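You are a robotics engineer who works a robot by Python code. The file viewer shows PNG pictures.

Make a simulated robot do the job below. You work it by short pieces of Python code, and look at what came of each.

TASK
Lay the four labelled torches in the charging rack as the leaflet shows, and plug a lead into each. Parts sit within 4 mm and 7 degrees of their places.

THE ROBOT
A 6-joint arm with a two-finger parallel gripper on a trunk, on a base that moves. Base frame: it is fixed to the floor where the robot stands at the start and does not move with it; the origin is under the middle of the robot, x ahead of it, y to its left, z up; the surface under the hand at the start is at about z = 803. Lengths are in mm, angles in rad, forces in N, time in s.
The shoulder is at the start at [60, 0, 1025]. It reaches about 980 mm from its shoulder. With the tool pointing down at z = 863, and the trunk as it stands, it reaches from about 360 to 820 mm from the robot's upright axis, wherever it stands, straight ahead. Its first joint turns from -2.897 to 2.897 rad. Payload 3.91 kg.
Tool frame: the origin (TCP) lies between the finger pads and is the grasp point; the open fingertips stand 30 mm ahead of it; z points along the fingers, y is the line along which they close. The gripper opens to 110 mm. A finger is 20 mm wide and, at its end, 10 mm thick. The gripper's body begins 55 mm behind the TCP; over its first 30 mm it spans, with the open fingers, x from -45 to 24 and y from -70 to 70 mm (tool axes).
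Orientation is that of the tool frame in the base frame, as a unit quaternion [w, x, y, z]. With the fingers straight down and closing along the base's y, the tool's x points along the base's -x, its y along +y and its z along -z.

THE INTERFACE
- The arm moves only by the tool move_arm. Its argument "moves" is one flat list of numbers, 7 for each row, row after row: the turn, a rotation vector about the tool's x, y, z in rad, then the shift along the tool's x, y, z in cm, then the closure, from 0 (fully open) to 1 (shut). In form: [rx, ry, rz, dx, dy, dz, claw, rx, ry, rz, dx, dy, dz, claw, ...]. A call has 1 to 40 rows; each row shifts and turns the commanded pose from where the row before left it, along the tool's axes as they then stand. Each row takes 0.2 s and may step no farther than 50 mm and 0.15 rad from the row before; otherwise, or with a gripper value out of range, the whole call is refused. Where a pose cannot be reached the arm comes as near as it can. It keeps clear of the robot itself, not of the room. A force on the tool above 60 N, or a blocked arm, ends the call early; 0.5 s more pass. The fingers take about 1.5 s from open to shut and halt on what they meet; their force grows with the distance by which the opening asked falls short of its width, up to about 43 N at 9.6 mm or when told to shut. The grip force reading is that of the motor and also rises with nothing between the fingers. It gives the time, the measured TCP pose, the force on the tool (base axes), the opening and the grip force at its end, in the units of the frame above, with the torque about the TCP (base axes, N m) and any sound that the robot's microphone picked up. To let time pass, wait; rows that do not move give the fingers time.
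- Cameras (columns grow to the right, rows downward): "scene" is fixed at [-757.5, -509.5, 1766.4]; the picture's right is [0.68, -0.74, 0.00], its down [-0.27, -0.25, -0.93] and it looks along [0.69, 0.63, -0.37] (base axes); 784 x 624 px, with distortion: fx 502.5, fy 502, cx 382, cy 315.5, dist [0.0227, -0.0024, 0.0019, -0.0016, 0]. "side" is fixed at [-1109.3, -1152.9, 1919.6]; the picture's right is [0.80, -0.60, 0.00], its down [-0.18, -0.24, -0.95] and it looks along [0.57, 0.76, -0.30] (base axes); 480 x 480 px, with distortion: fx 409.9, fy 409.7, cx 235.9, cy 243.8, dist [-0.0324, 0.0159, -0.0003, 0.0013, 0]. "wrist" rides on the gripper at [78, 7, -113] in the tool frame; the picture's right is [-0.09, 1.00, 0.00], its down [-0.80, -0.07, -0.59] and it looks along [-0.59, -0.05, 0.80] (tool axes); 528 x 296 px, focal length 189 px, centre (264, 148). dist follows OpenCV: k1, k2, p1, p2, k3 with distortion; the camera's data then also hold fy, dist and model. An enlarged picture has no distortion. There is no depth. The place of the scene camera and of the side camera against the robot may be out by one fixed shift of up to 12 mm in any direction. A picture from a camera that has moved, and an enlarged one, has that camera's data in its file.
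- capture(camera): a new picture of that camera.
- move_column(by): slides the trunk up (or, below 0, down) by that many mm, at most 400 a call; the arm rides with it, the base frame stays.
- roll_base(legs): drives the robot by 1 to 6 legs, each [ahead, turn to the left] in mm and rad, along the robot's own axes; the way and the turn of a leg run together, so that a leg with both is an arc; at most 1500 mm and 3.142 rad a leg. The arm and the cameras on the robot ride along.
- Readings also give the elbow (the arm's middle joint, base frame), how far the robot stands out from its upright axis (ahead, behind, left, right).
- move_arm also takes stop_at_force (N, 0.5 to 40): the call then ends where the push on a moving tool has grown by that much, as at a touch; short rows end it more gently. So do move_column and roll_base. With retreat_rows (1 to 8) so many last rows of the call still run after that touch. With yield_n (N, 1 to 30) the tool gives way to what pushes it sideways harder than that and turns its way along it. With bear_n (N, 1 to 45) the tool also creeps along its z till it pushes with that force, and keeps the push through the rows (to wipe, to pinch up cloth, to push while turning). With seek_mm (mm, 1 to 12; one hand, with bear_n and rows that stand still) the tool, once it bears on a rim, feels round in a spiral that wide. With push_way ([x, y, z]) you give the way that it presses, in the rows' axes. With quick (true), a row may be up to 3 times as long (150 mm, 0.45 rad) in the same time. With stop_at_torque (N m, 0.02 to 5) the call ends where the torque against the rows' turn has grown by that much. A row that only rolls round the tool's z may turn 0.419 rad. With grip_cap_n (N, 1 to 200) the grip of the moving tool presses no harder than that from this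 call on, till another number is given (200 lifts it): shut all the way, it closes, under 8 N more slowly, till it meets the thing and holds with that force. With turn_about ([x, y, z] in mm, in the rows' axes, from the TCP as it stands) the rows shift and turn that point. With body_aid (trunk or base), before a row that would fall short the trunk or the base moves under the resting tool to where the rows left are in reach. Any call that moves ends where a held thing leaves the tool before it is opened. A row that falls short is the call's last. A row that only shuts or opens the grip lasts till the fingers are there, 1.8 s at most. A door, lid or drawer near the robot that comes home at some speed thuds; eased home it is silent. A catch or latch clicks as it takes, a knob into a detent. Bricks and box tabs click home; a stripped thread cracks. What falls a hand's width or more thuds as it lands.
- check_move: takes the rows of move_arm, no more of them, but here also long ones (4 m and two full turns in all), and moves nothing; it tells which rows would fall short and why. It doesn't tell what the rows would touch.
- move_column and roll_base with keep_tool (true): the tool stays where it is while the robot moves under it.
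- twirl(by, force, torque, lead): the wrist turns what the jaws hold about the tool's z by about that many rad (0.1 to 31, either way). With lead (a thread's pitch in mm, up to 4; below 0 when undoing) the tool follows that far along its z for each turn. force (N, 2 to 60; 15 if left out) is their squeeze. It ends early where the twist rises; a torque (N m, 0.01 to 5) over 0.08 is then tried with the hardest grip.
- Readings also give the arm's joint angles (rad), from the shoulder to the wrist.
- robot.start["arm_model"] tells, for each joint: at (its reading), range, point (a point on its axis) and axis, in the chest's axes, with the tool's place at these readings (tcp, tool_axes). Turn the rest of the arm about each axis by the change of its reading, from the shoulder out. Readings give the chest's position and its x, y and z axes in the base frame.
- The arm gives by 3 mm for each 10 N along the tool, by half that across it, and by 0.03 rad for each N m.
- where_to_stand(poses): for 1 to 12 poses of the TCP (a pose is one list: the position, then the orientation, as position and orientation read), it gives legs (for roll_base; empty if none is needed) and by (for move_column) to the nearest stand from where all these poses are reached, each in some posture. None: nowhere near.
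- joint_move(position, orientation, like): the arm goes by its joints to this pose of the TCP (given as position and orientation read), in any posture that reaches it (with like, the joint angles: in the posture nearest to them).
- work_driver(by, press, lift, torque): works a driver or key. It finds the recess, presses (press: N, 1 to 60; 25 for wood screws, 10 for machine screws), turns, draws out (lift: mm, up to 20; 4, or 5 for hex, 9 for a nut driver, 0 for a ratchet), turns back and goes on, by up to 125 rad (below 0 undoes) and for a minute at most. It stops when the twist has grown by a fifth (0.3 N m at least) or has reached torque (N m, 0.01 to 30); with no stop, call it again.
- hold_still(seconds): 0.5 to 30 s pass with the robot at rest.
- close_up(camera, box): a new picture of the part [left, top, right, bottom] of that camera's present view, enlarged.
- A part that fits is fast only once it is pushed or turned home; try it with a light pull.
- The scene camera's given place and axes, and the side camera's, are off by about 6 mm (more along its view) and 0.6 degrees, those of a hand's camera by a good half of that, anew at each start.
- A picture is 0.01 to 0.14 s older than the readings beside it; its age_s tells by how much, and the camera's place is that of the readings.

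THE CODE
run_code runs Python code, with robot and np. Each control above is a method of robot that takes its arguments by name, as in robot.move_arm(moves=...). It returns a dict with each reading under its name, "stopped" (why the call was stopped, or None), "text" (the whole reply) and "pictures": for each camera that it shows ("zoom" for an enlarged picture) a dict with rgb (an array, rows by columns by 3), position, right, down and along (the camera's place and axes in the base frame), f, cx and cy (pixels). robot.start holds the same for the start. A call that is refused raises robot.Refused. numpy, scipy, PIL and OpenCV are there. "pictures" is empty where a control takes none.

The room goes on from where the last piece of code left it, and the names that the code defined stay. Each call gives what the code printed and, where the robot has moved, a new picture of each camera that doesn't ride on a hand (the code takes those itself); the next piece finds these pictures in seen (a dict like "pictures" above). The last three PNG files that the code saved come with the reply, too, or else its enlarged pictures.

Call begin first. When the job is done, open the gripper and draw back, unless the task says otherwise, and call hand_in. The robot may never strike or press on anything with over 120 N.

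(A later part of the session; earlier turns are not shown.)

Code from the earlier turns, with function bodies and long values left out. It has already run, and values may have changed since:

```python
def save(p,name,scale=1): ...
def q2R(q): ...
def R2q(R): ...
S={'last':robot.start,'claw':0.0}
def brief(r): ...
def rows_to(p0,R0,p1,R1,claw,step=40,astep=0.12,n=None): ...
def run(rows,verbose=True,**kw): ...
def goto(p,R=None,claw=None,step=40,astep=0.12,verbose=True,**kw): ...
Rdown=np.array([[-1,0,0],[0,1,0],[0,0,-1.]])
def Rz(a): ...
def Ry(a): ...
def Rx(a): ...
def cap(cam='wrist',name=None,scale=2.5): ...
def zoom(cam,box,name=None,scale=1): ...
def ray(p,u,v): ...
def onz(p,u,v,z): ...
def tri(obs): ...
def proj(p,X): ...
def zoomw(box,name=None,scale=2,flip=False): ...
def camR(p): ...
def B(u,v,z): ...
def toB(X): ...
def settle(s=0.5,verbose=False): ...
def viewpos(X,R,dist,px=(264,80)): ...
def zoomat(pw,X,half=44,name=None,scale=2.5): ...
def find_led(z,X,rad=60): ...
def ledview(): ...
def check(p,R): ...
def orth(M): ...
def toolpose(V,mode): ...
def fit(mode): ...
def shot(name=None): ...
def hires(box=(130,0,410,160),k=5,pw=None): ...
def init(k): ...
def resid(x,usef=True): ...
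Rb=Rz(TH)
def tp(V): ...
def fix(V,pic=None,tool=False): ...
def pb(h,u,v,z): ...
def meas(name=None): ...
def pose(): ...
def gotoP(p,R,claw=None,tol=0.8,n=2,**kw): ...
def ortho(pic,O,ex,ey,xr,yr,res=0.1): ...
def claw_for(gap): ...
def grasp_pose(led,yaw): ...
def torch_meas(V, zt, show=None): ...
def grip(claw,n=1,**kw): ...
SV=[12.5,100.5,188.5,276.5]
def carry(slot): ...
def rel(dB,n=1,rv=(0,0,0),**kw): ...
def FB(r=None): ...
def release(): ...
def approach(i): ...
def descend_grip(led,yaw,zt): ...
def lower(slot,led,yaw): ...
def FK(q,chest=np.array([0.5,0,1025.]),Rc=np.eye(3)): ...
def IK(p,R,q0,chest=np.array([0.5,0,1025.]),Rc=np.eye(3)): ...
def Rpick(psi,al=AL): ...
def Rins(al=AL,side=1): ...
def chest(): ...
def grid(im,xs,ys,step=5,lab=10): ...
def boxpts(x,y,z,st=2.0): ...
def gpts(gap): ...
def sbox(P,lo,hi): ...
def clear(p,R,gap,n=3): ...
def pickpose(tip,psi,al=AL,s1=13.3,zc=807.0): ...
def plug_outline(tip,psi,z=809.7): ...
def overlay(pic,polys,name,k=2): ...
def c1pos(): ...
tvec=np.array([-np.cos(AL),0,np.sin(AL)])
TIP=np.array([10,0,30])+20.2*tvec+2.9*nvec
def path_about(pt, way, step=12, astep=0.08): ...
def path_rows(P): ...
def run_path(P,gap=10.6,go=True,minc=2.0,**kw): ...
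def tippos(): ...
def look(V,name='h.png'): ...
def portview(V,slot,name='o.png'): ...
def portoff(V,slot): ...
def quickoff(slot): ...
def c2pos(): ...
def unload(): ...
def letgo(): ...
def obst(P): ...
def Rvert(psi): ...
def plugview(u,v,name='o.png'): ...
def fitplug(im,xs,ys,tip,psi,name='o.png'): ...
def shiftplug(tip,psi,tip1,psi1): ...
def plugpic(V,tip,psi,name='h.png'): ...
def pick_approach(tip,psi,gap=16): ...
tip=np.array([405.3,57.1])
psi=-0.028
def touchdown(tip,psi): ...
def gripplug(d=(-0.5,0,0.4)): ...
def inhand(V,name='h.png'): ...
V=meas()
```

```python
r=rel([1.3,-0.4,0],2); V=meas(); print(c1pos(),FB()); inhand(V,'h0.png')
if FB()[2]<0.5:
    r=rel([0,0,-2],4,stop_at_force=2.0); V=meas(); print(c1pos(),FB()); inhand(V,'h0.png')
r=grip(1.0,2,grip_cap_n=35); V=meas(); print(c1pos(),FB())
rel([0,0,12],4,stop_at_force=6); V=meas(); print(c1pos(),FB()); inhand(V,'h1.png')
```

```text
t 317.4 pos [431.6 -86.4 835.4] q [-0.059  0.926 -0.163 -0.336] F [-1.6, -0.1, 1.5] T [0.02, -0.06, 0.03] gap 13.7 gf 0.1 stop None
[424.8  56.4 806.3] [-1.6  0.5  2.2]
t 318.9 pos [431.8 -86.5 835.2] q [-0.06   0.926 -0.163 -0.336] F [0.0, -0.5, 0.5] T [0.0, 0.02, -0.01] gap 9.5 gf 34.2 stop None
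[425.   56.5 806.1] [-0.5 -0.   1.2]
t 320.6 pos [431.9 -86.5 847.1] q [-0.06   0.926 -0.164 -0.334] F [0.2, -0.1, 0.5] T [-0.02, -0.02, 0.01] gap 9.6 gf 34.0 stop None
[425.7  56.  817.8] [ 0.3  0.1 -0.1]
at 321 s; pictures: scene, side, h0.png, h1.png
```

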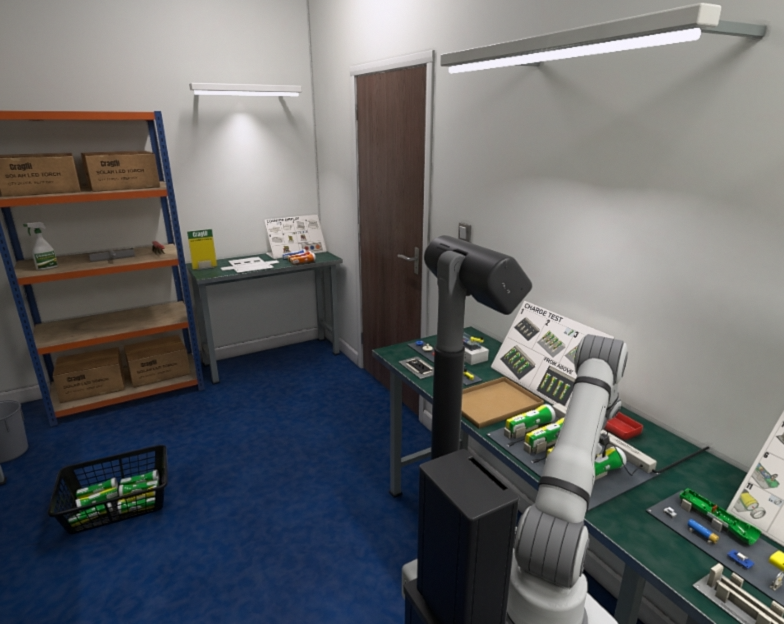

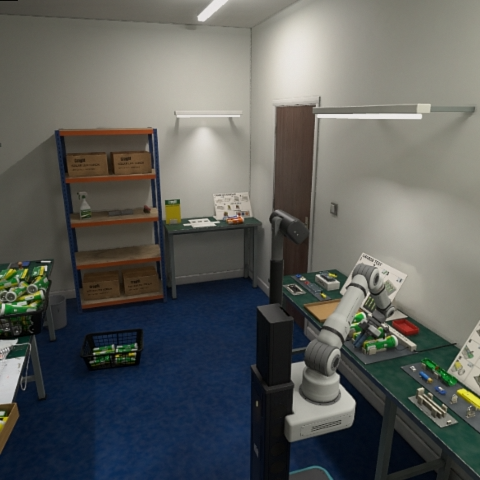

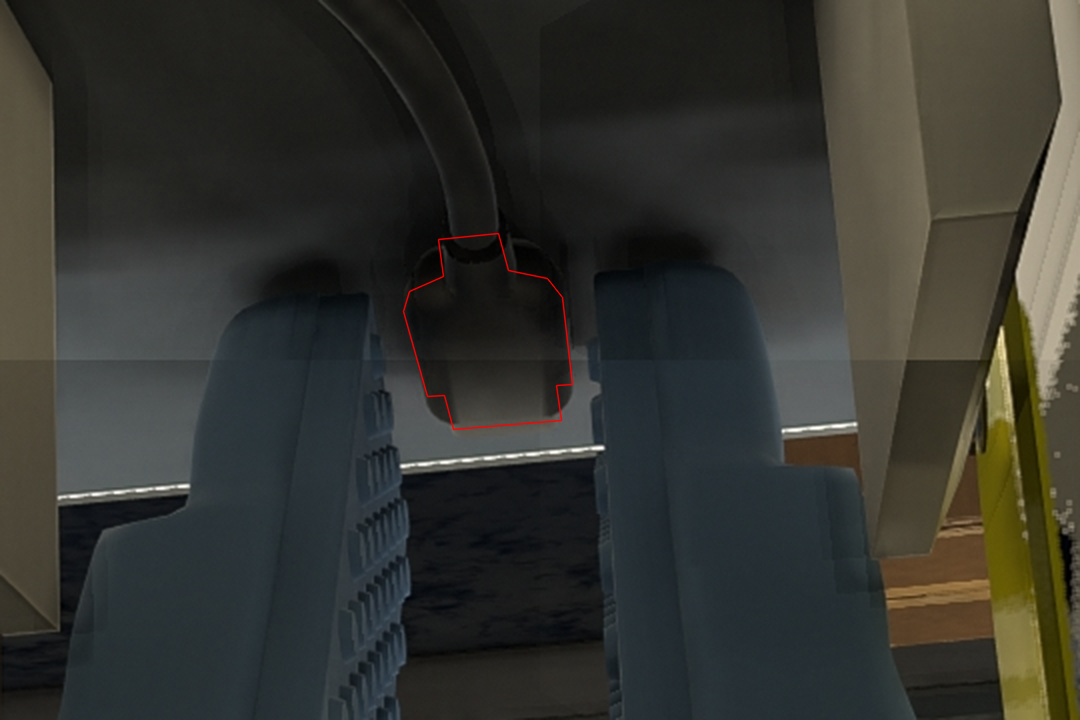

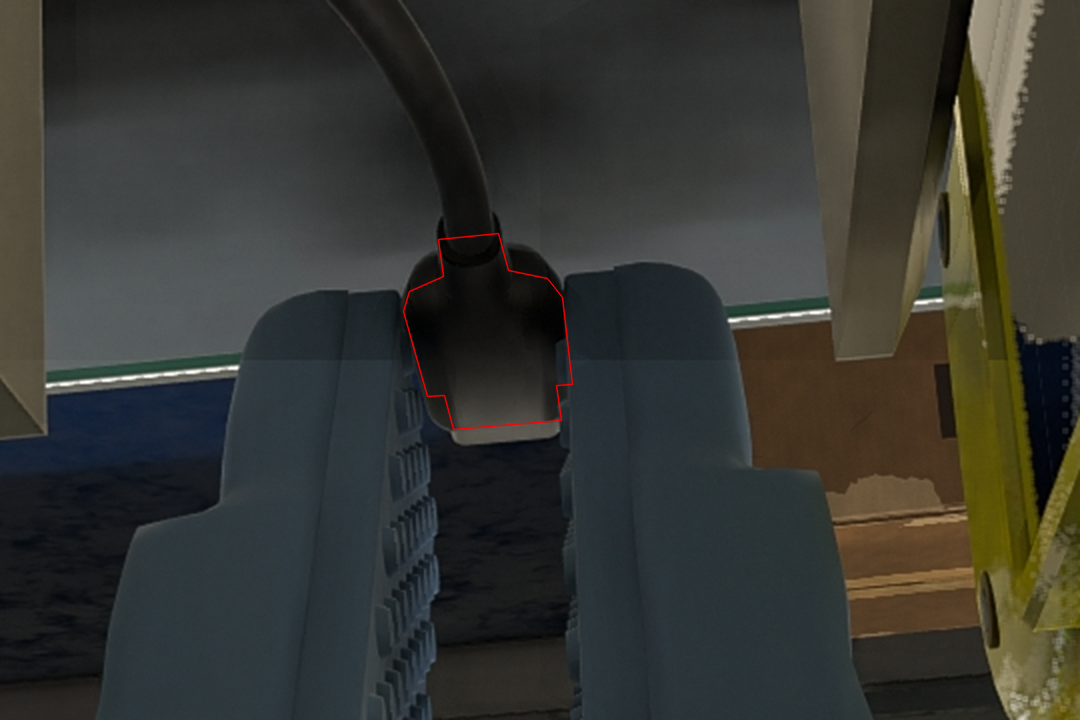

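```python
def carryplug(slot):
    p,R=pose(); t=toB(p+R@TIP); vg=SV[slot]-44
    P=path_about(TIP,[(B(t[0]+3,t[1],850),R),(B(t[0]+25,vg,878),R),(B(480,vg+3,892),Rpick(-0.05))],step=8); r=run_path(P,stop_at_force=6); assert r is not None and not r['stopped']
    P=path_about(TIP,[(B(540,SV[slot]-10,895),Rins())]); r=run_path(P); assert r is not None and not r['stopped']
    R=Rins(); V=gotoP(B(548,SV[slot],869)-R@TIP,R,step=10,tol=0.9,n=1)
    inhand(V,'h.png'); portview(V,slot); return V
V=carryplug(1); d=portoff(V,1)
z=zoom('side',[350,305,410,365],'z1.png',1.7)
```

```text
min clearance (4.4, 'wrist', 'lead0') 16
every row is in reach
t 326.2 pos [ 503.4 -108.5  917.5] q [-0.066  0.923 -0.174 -0.338] F [0.8, 1.1, -0.2] T [0.01, -0.01, -0.02] gap 9.6 gf 34.2 stop None
min clearance (26.2, 'finger', 'lead0') 26
every row is in reach
t 332.0 pos [548.8 -61.6 928.5] q [-0.347 -0.528  0.735 -0.247] F [-0.3, 0.2, 0.4] T [0.01, 0.04, 0.01] gap 9.5 gf 33.8 stop None
at [546.9 126.8 900. ] err [1.1 0.2 0.8] [ 0.0002  0.0009 -0.0005] F [-0.3, -0.8, -0.9] gap 9.5 j [-0.826, 1.122, 0.0, 0.911, -0.565, 1.785, -0.677]
tip [546.86 100.29 868.2 ] F [ 0.3 -0.1  0. ] gap 9.5
port [547.55 100.3 ] tip [546.86 100.29 868.2 ] move [ 0.49 -0.09]
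at 335 s; pictures: scene, side, h.png, o.png, z1.png
```

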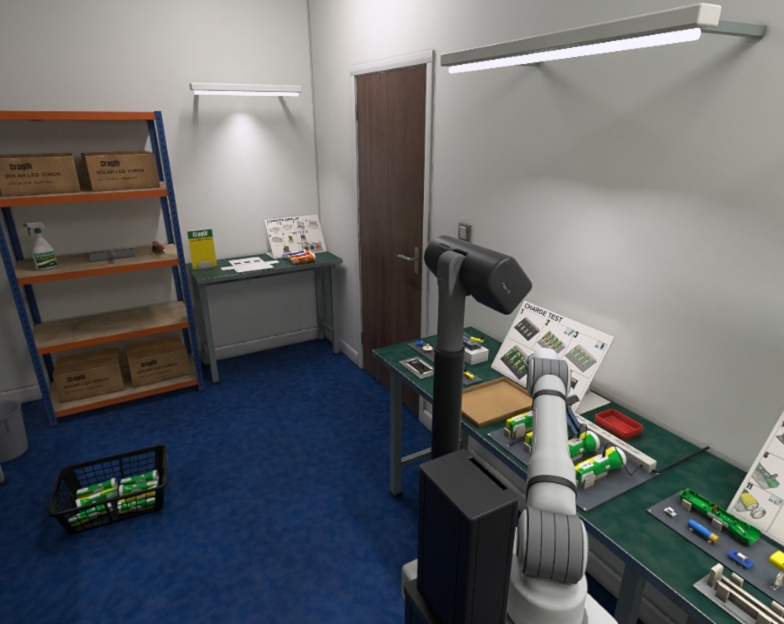

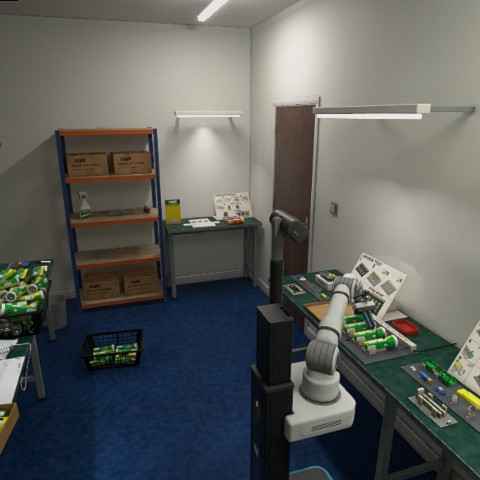

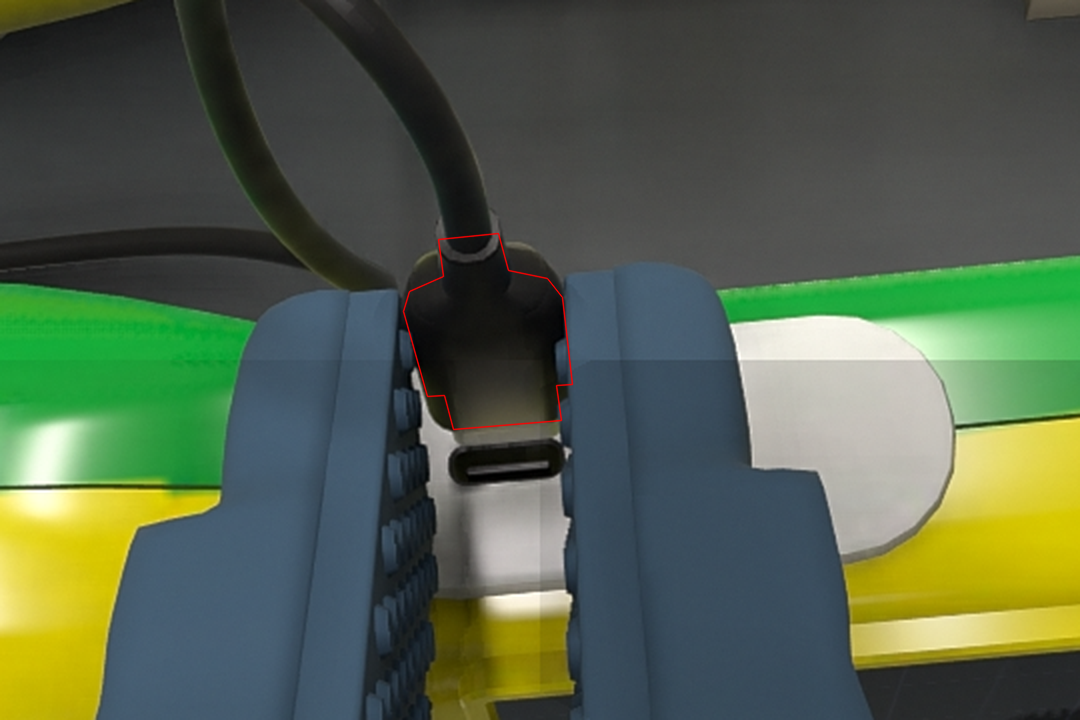

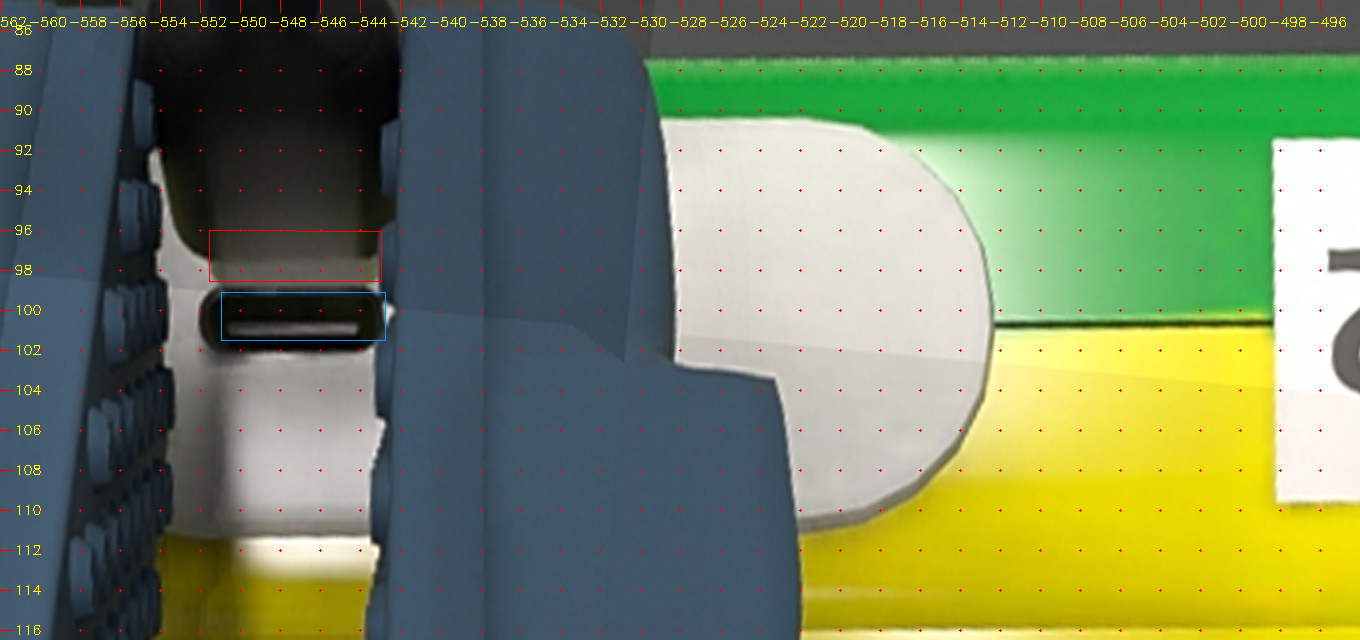

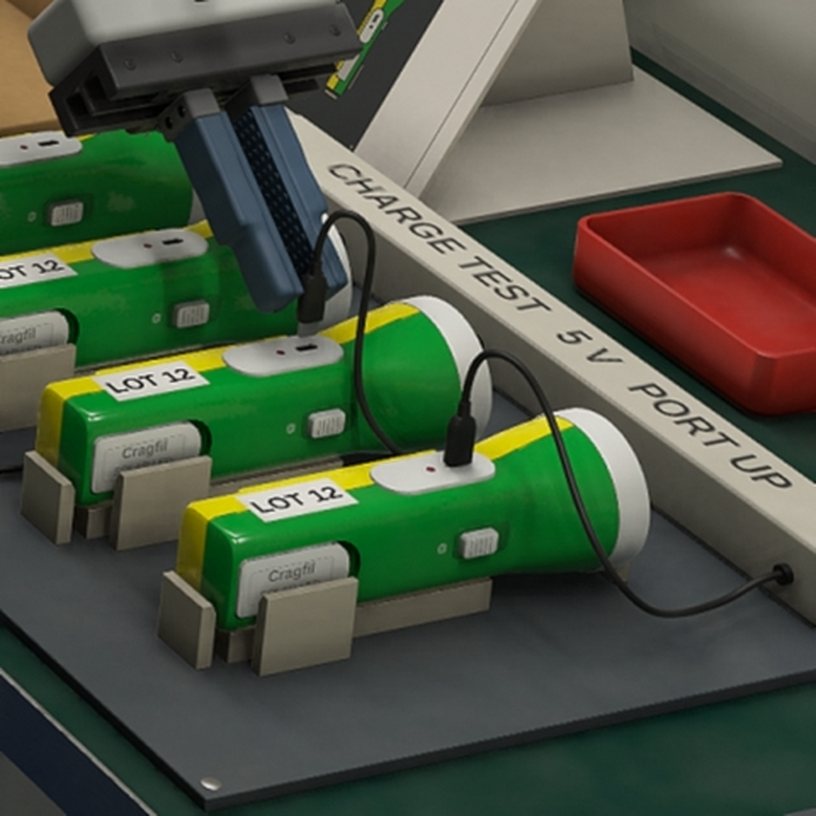

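```python
TB=np.array([0.12,-0.1])
def servo(slot,d,ztarget=863.8,tol=0.33):
    rel([d[0],d[1],ztarget-tippos()[2]],3,verbose=False); V,d=quickoff(slot)
    for i in range(6):
        if np.abs(d).max()<tol: break
        rel([d[0]*0.6,d[1]*0.6,0],1,verbose=False); V,d=quickoff(slot)
    portview(V,slot); return V,d
V,d=servo(1,portoff(V,1))
if np.abs(d).max()<0.45:
    r=rel([0,0,-6],10,stop_at_force=4); V=meas(); portview(V,1,'o1.png'); d=portoff(V,1)
z=zoom('side',[360,320,390,350],'z1.png',1.7)
```

```text
port [547.55 100.3 ] tip [546.86 100.29 868.2 ] move [0.57 0.11]
port [547.05 100.7 ] tip [546.66 100.64 863.77] move [0.27 0.16]
tip [546.66 100.64 863.77] F [-0.1 -0.2 -0.1] gap 9.5
t 338.0 pos [559.6 -53.8 892.7] q [-0.343 -0.529  0.736 -0.247] F [-1.0, -0.9, -0.2] T [-0.01, 0.0, 0.02] gap 9.5 gf 33.8 stop stopped in row 6: the force on the tool changed by as much as was asked; the commanded pose now lies on the row's line, as far along as the tool got
tip [547.17 101.12 861.17] F [-0.  -0.4  0.6] gap 9.5
port [547.35 101.05] tip [547.17 101.12 861.17] move [0.06 0.03]
at 339 s; pictures: scene, side, o.png, o1.png, z1.png
```

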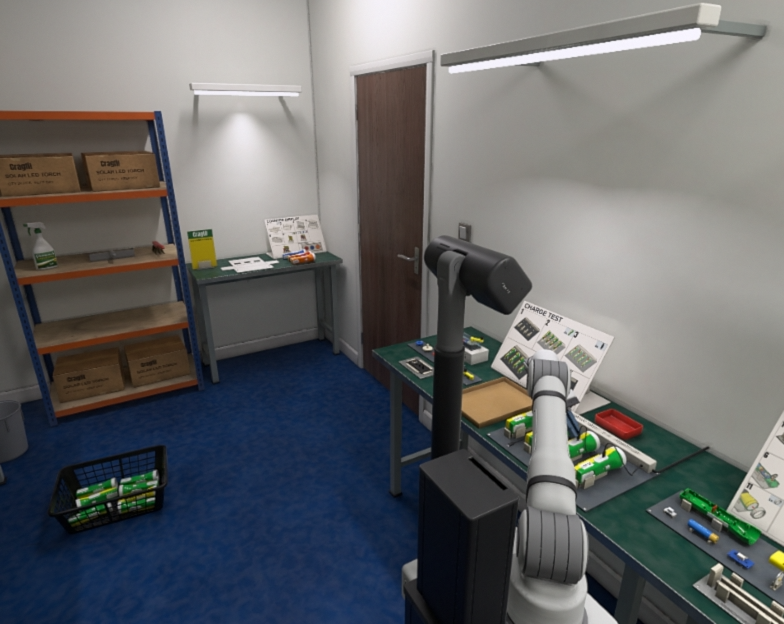

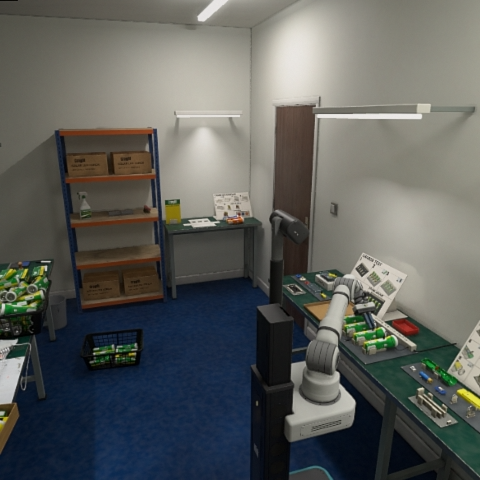

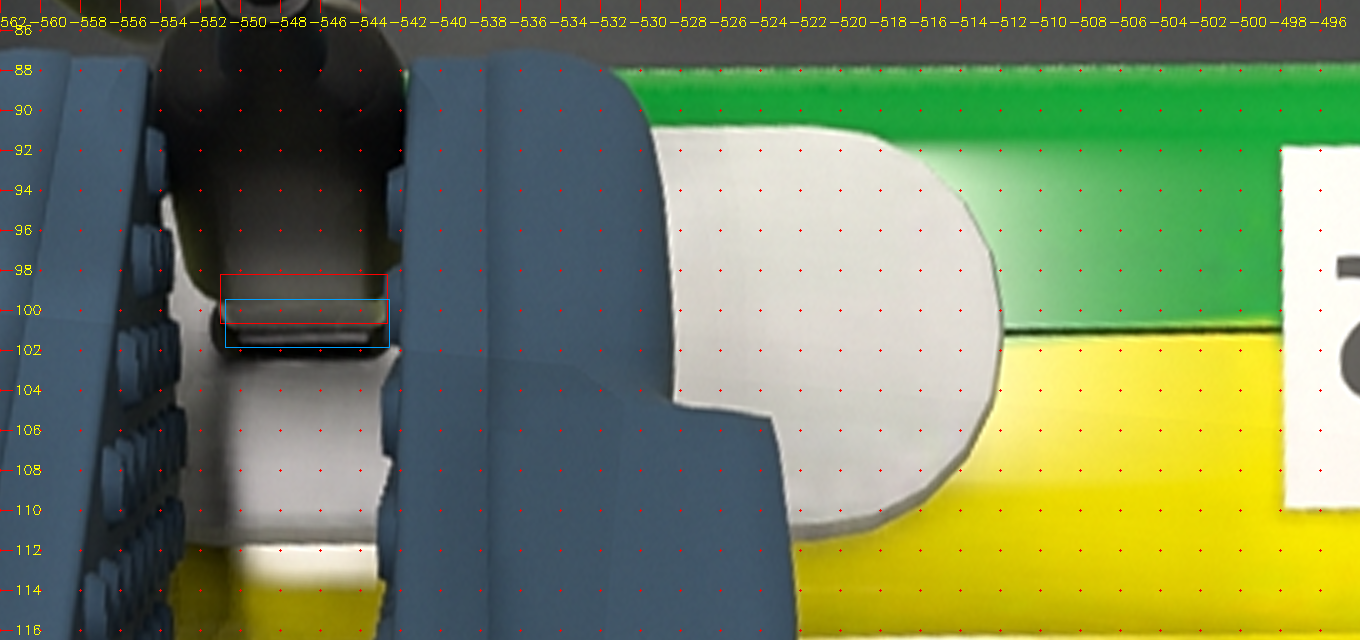

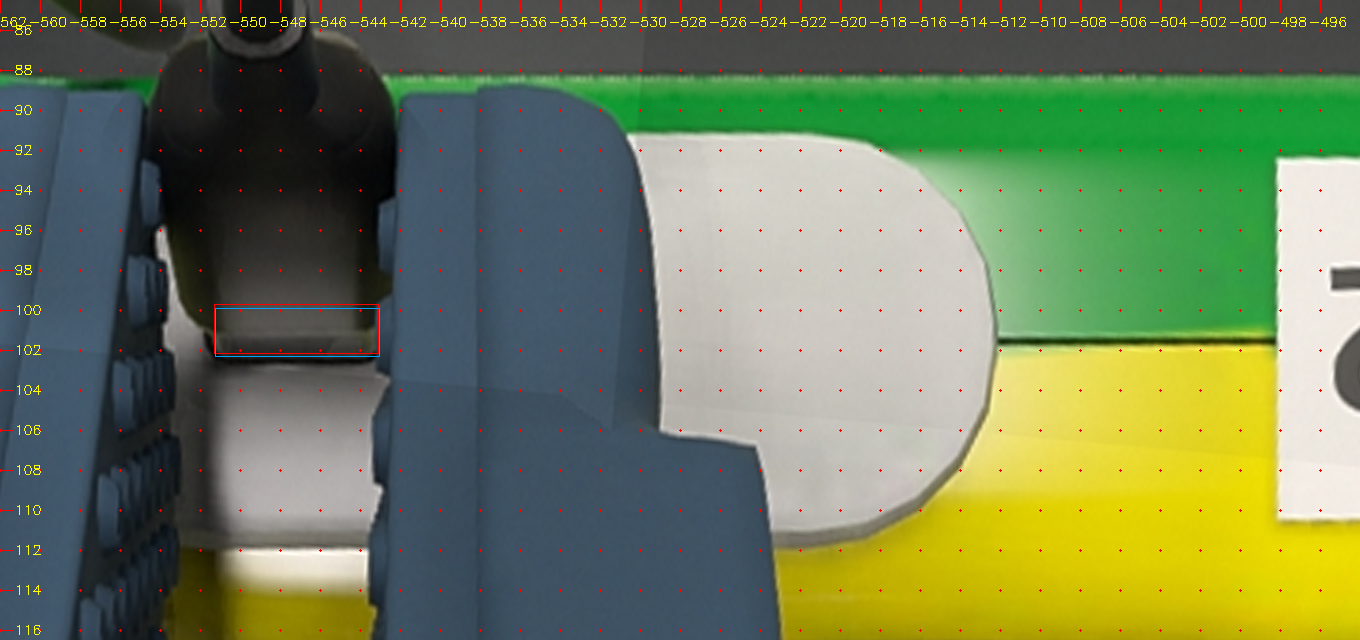

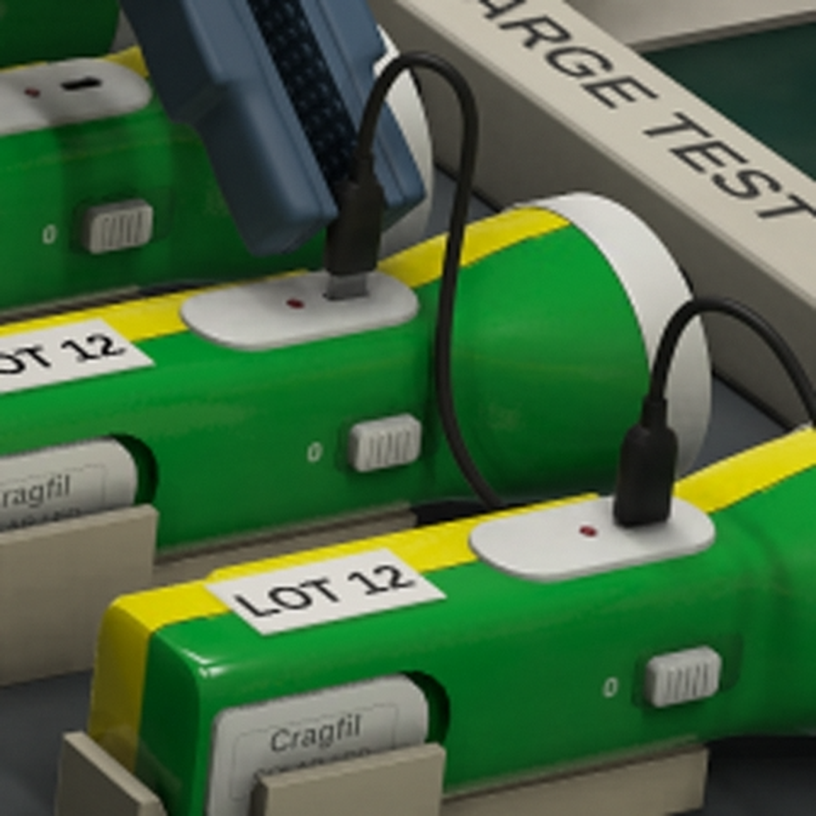

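```python
def push(slot,dz=-9.5,n=19,f=15):
    r=rel([0,0,dz],n,stop_at_force=f); print([l for l in r['text'].split('\n') if 'heard' in l]); V=meas(); portview(V,slot); print('C2',c2pos(),'T',toB(S['last']['ft_torque'])); return r
r=push(1)
z=zoom('side',[360,320,390,350],'z1.png',1.7)
```

```text
t 342.6 pos [560.6 -54.1 887.4] q [-0.344 -0.528  0.735 -0.25 ] F [-0.2, -1.2, 8.1] T [-0.25, 0.05, 0.02] gap 9.5 gf 33.8 stop None
['heard: snap']
tip [548.07 100.63 856.54] F [ 0.3 -1.   8. ] gap 9.5
C2 [548.1 110.6 861.4] T [-0.23076054 -0.0353493  -0.01      ]
at 343 s; pictures: scene, side, o.png, z1.png
```

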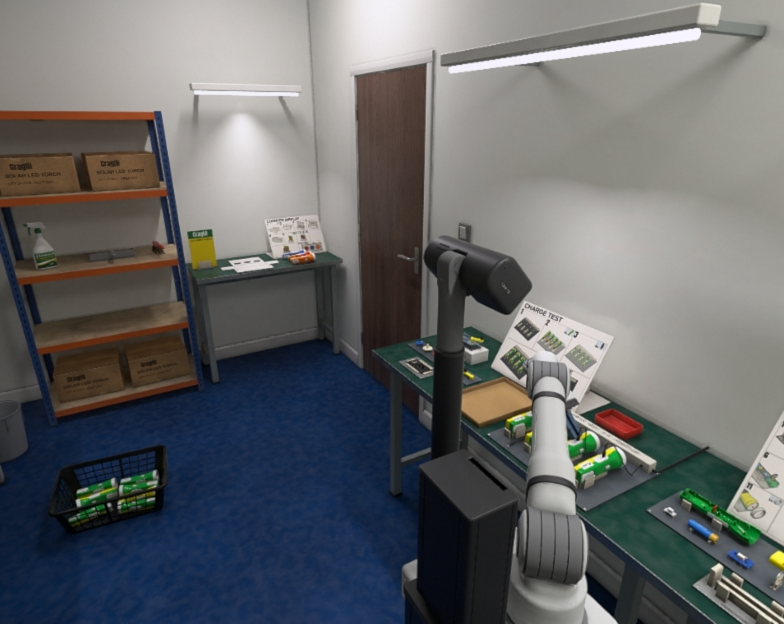

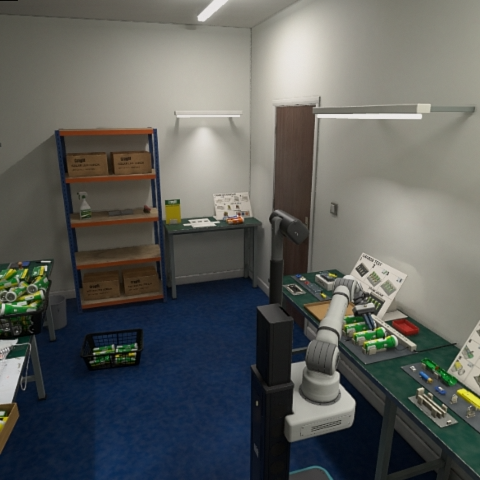

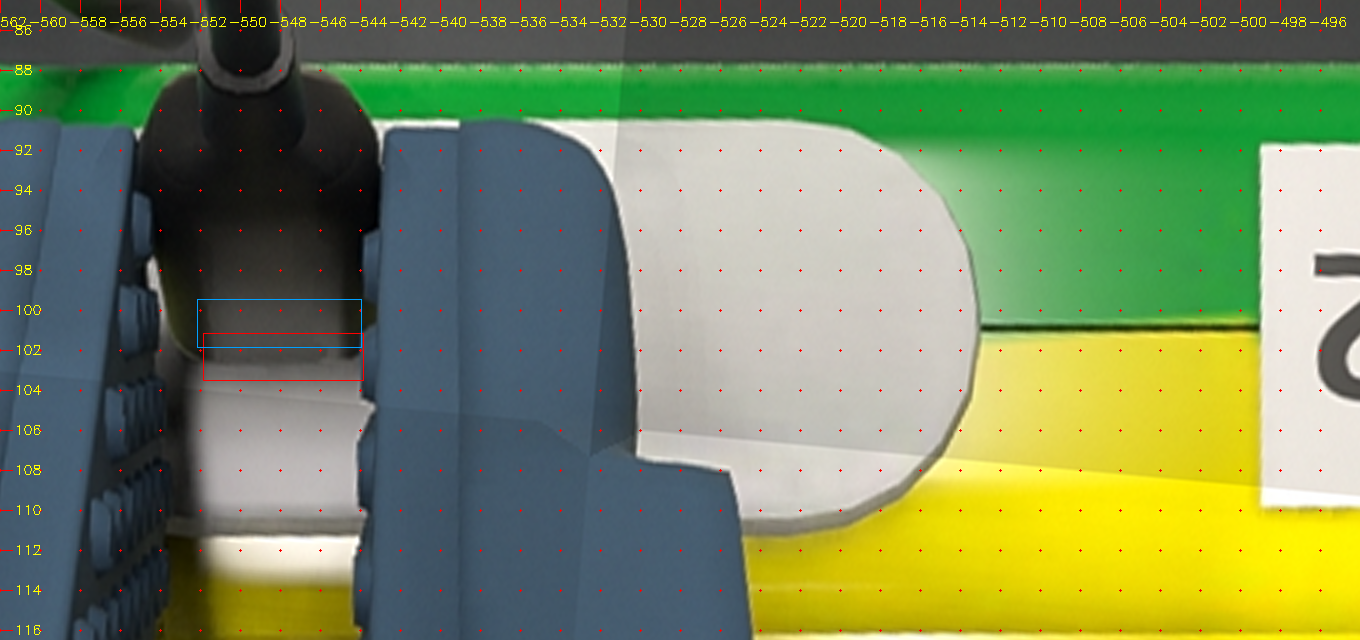

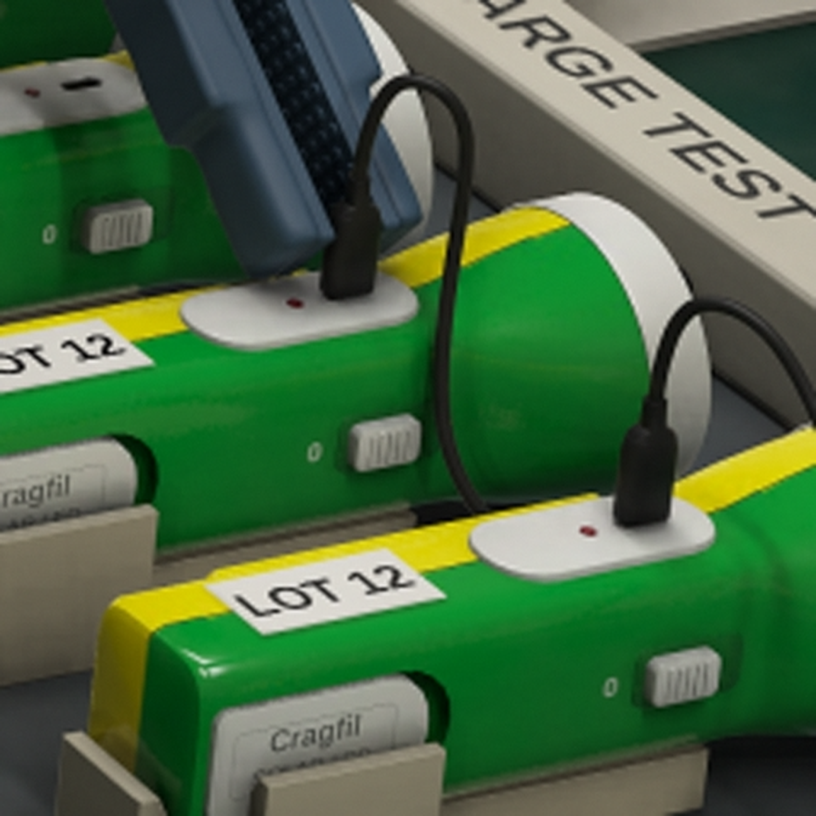

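```python
letgo(); PLUGGED=[0,1]
P=path_about(np.zeros(3),[(B(480,60,1020),Rb@Rz(2.0)@Rdown),(B(420,-130,1050),Rb@Rz(2.0)@Rdown)],step=30,astep=0.1); r=run_path(P,17); assert r is not None
r=robot.roll_base(legs=[[0,-0.58],[-172,0],[0,1.2],[172,0],[0,-0.6]]); S['last']=r; print(r['stopped'],r['robot x, y, heading'],toB([*r['robot x, y, heading'][:2],0]))
for k,(u,v,psi_) in {2:(423,144.5,0),3:(422,232.5,0)}.items():
    R=Rpick(psi_); p=B(u,v,807)-R@np.array([10,0,30]); q,e=IK(p,R,[0.2,0.5,0,1.8,0,1.3,-3.0],*chest())
    R=Rins(); p=B(548,SV[k],875)-R@np.array([10,0,30]); q2,e2=IK(p,R,[0.0,0.6,0,1.8,-0.8,1.3,-0.6],*chest()); print(k,np.round(q,2),np.round(q2,2),round(e2,1))
z=zoom('side',[325,295,425,375],'z1.png',1.7)
```

```text
F [-0.2 -0.1  2.6]
t 348.2 pos [560.6 -54.2 887.6] q [-0.34  -0.529  0.737 -0.247] F [-0.6, 0.1, 0.5] T [-0.01, 0.04, -0.02] gap 17.7 gf 0.0 stop None
t 351.1 pos [573.4  -9.2 926.7] q [-0.339 -0.53   0.737 -0.247] F [0.4, 0.1, -0.9] T [-0.01, 0.02, 0.0] gap 17.7 gf 0.0 stop None
t 351.9 pos [573.2 -11.2 955.3] q [-0.34  -0.529  0.738 -0.246] F [0.2, 0.1, 0.1] T [-0.02, 0.01, 0.01] gap 17.7 gf 0.0 stop None
min clearance (38.9, 'finger', 'lead1') 17
every row is in reach
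t 355.7 pos [ 356.5 -254.4 1052.6] q [ 0.002  0.745 -0.667  0.002] F [-0.5, 0.7, -0.2] T [0.0, 0.01, 0.04] gap 17.7 gf 0.1 stop None
None [-27.2, -38.9, -0.311] [-13.39163892 -45.5380501    0.        ]
2 [-0.34  0.8   0.    1.74  0.23  1.28 -2.94] [-0.69  0.94  0.    1.33 -0.63  1.53 -0.63] 0.0
3 [-0.48  0.85  0.    1.61  0.32  1.33 -2.83] [-0.78  1.1   0.    0.99 -0.57  1.72 -0.66] 0.0
at 365 s; pictures: scene, side, z1.png
```

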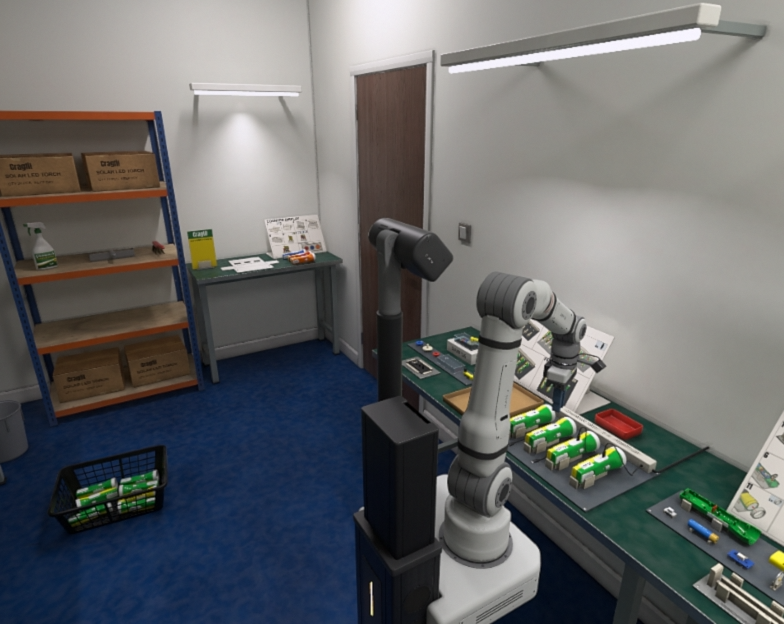

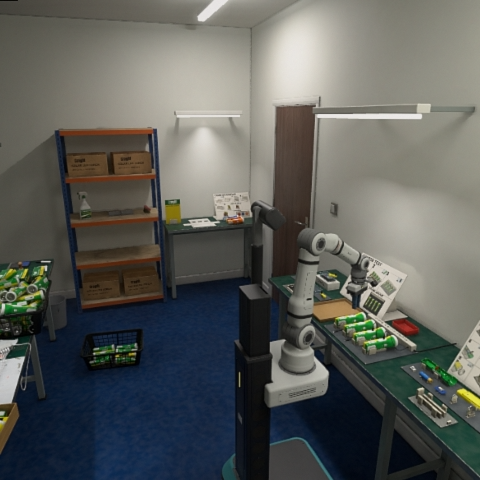

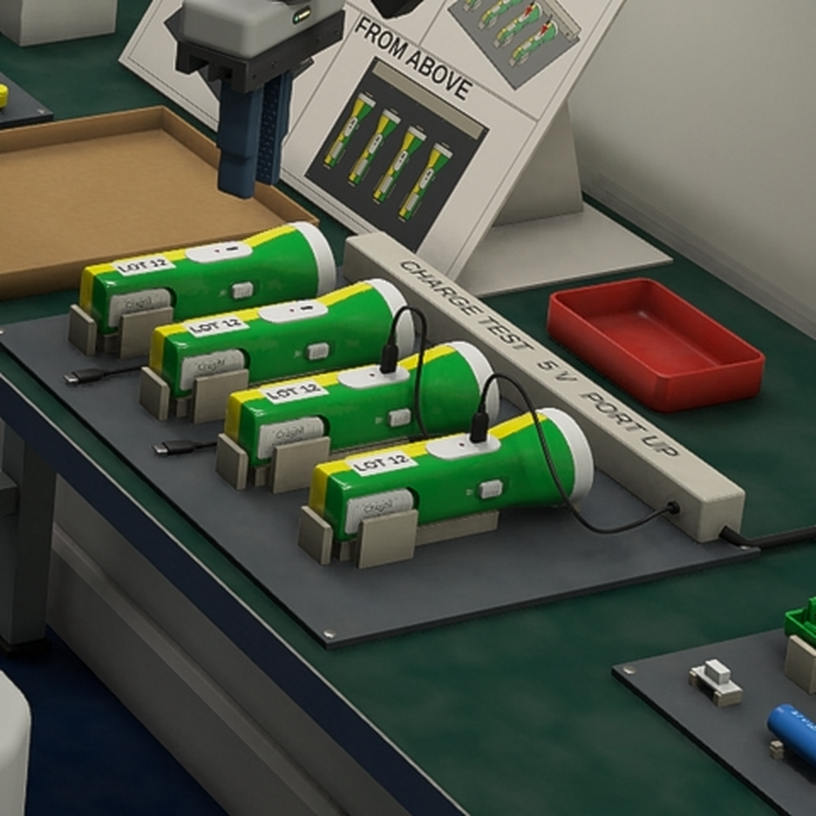

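```python
P=path_about(np.zeros(3),[(B(400,140,940),Rvert(0))],step=25,astep=0.1); r=run_path(P,17)
V,im,xs,ys=plugview(423,141); tip,psi=fitplug(im,xs,ys,(409.6,142.5),-0.134,'o1.png')
assert np.linalg.norm(tip-[409.6,142.5])<3
shiftplug(tip,psi,(401,144.7),0.01)
V,im,xs,ys=plugview(418,144.5); tip,psi=fitplug(im,xs,ys,(403,144.5),0.0)
print(clear(*pickpose(tip,psi),16,5))
h=hires((190,0,340,130),4,V['pw']); save(h,'h.png')
```

```text
min clearance (59.0, 'finger', 'torch1') 12
every row is in reach
t 368.2 pos [425.1   4.7 940.1] q [ 0.002  0.987 -0.158 -0.002] F [0.1, -0.2, 0.3] T [0.01, -0.01, 0.01] gap 17.7 gf 0.2 stop None
at [398.4 141.3 879.3] err [-0.4 -0.3  0.7] [-0.0025 -0.0025 -0.0043] F [0.3, -0.3, -0.2] gap 29.4 j [-0.476, 0.358, 0.0, 2.253, 0.002, 0.527, -2.653]
plug tip [408.95 142.65] psi -0.134
[(7.7, 'finger', 'stop1'), (10.1, 'finger', 'torch2'), (12.2, 'finger', 'torch1')] [(13.4, 'finger', 'stop2'), (13.5, 'finger', 'stop1'), (17.1, 'finger', 'torch1')]
at [420.8 140.6 849.5] err [0.6 0.3 0.5] [-0.0011  0.0048  0.006 ] F [1.1, -0.6, -0.2] gap 20.2 j [-0.452, 0.459, 0.0, 2.201, 0.007, 0.483, -2.557]
touch [419.1 139.9 836.3] [-0.  -0.3  0.4]
t 379.1 pos [443.4  -1.7 836.1] q [ 0.001  0.974 -0.227  0.   ] F [0.1, -0.5, -0.2] T [0.01, -0.03, 0.02] gap 9.7 gf 16.4 stop None
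moved [-7.2  3.7  3.6] [0.2 0.1 0.5]
at [393.5 144.3 879.6] err [-0.5  0.2  0.4] [-0.0052 -0.0032 -0.0011] F [0.1, -0.3, -0.3] gap 29.7 j [-0.49, 0.353, 0.0, 2.262, 0.005, 0.522, -2.642]
plug tip [405.35 146.25] psi -0.14
[(-5.1, 'cam', 'lead1'), (-1.8, 'finger', 'torch1'), (-1.3, 'wrist', 'lead1'), (2.9, 'finger', 'guide1'), (3.4, 'finger', 'guide2')]
at 388 s; pictures: scene, side, o1.png, o.png, h.png
```

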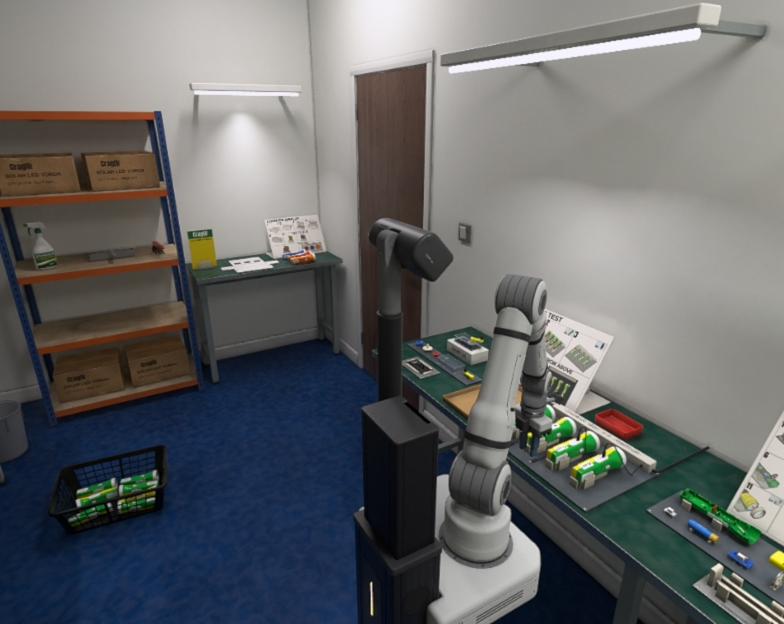

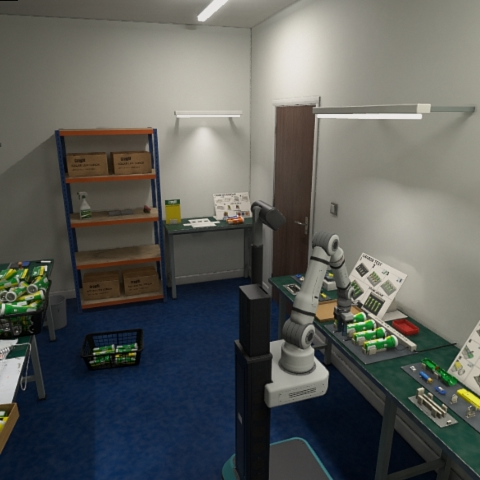

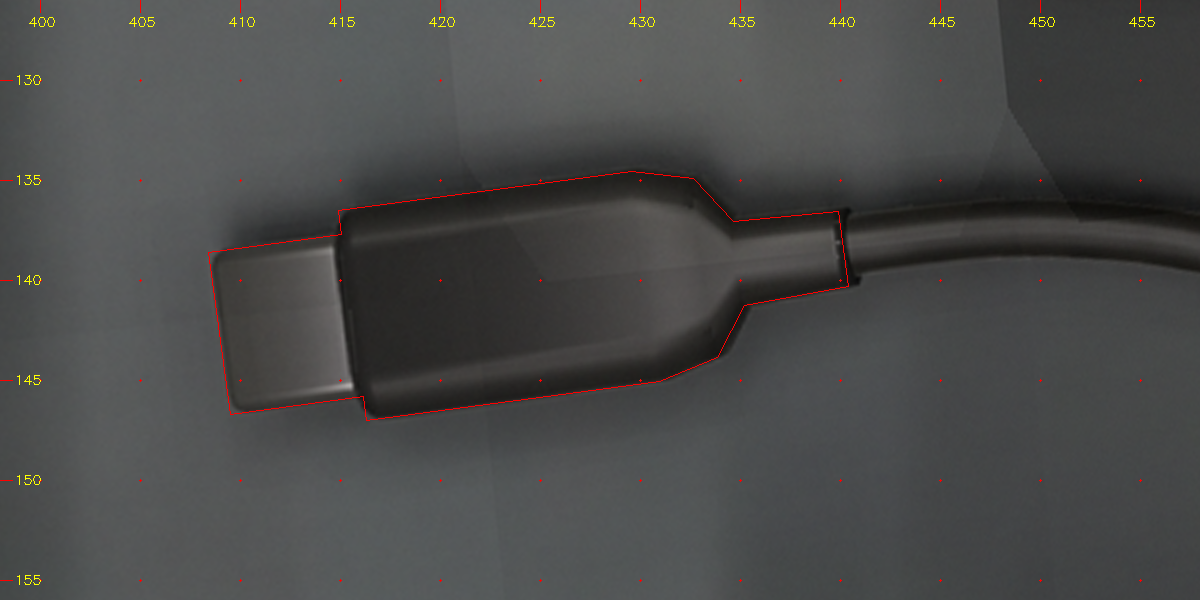

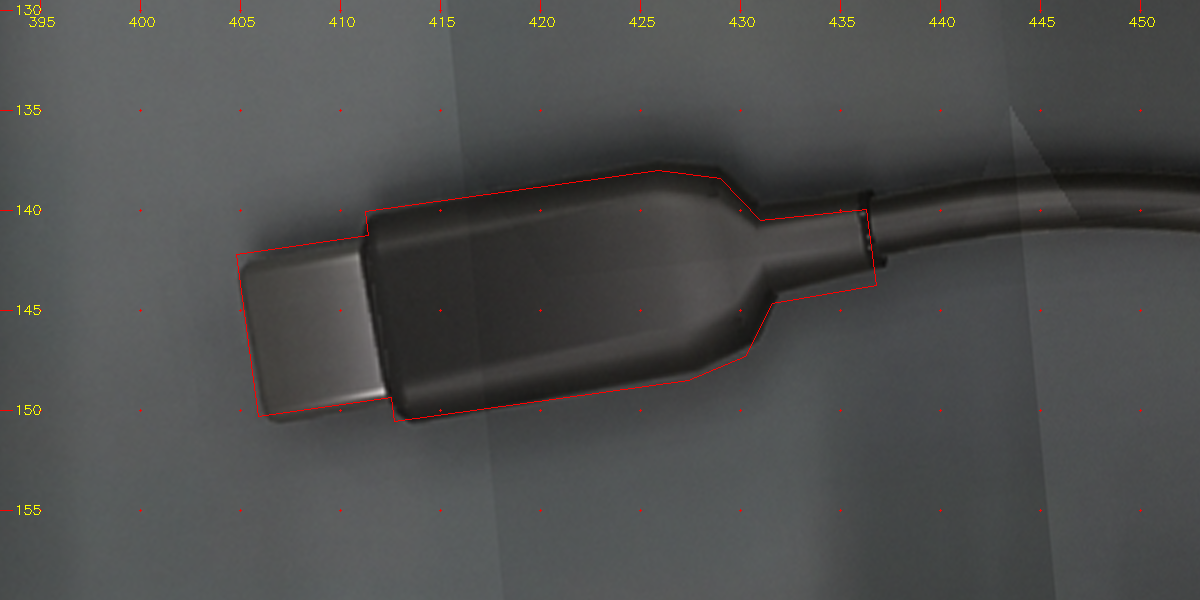

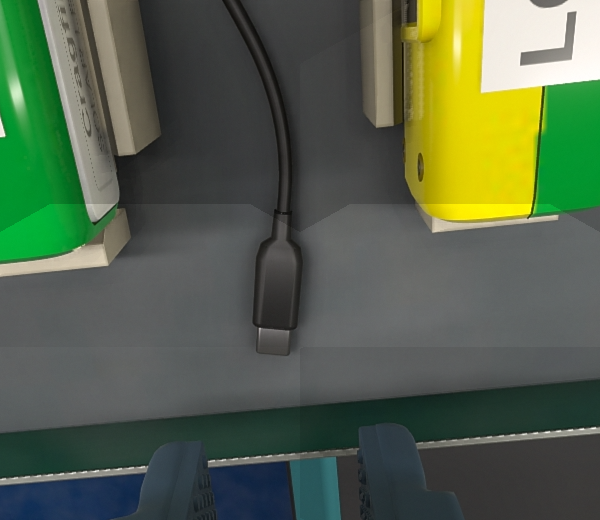

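```python
tip,psi=fitplug(im,xs,ys,(405.5,146.5),-0.18,'o1.png')
shiftplug(tip,psi,(406.3,144.0),0.06)
V,im,xs,ys=plugview(419,144.5); tip,psi=fitplug(im,xs,ys,(406,144.5),-0.05)
print(clear(*pickpose(tip,psi),16,5))
h=hires((190,0,340,130),4,V['pw']); save(h,'h.png')
```

```text
plug tip [405.5 146.8] psi -0.19
[(9.9, 'finger', 'torch2'), (10.9, 'finger', 'stop2'), (13.1, 'finger', 'stop1')] [(10.1, 'finger', 'stop1'), (10.2, 'finger', 'stop2'), (11.0, 'finger', 'torch1')]
at [416.9 144.5 850. ] err [ 0.8 -0.1  0. ] [ 0.0018  0.0037 -0.0018] F [-0.1, -0.7, 0.0] gap 19.9 j [-0.464, 0.459, 0.0, 2.203, 0.0, 0.483, -2.475]
touch [417.4 145.1 836. ] [-0.3  0.5  0.7]
t 395.5 pos [441.8   5.6 837.3] q [ 0.     0.967 -0.256  0.004] F [-0.4, 0.9, 0.7] T [-0.01, -0.01, -0.01] gap 10.0 gf 17.0 stop None
moved [1.8 0.1 2.3] [-0.3  0.1  0. ]
at [393.1 143.4 880.1] err [ 0.9  1.1 -0.1] [-0.0057  0.0018 -0.0013] F [0.2, 0.3, -0.1] gap 29.8 j [-0.489, 0.353, 0.0, 2.26, 0.009, 0.527, -2.648]
plug tip [407.35 145.72] psi -0.055
[(-2.4, 'wrist', 'lead1'), (-0.1, 'finger', 'guide2'), (0.6, 'finger', 'guide1'), (1.1, 'finger', 'torch1'), (3.5, 'rail', 'torch1')]
at 404 s; pictures: scene, side, o1.png, o.png, h.png
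```

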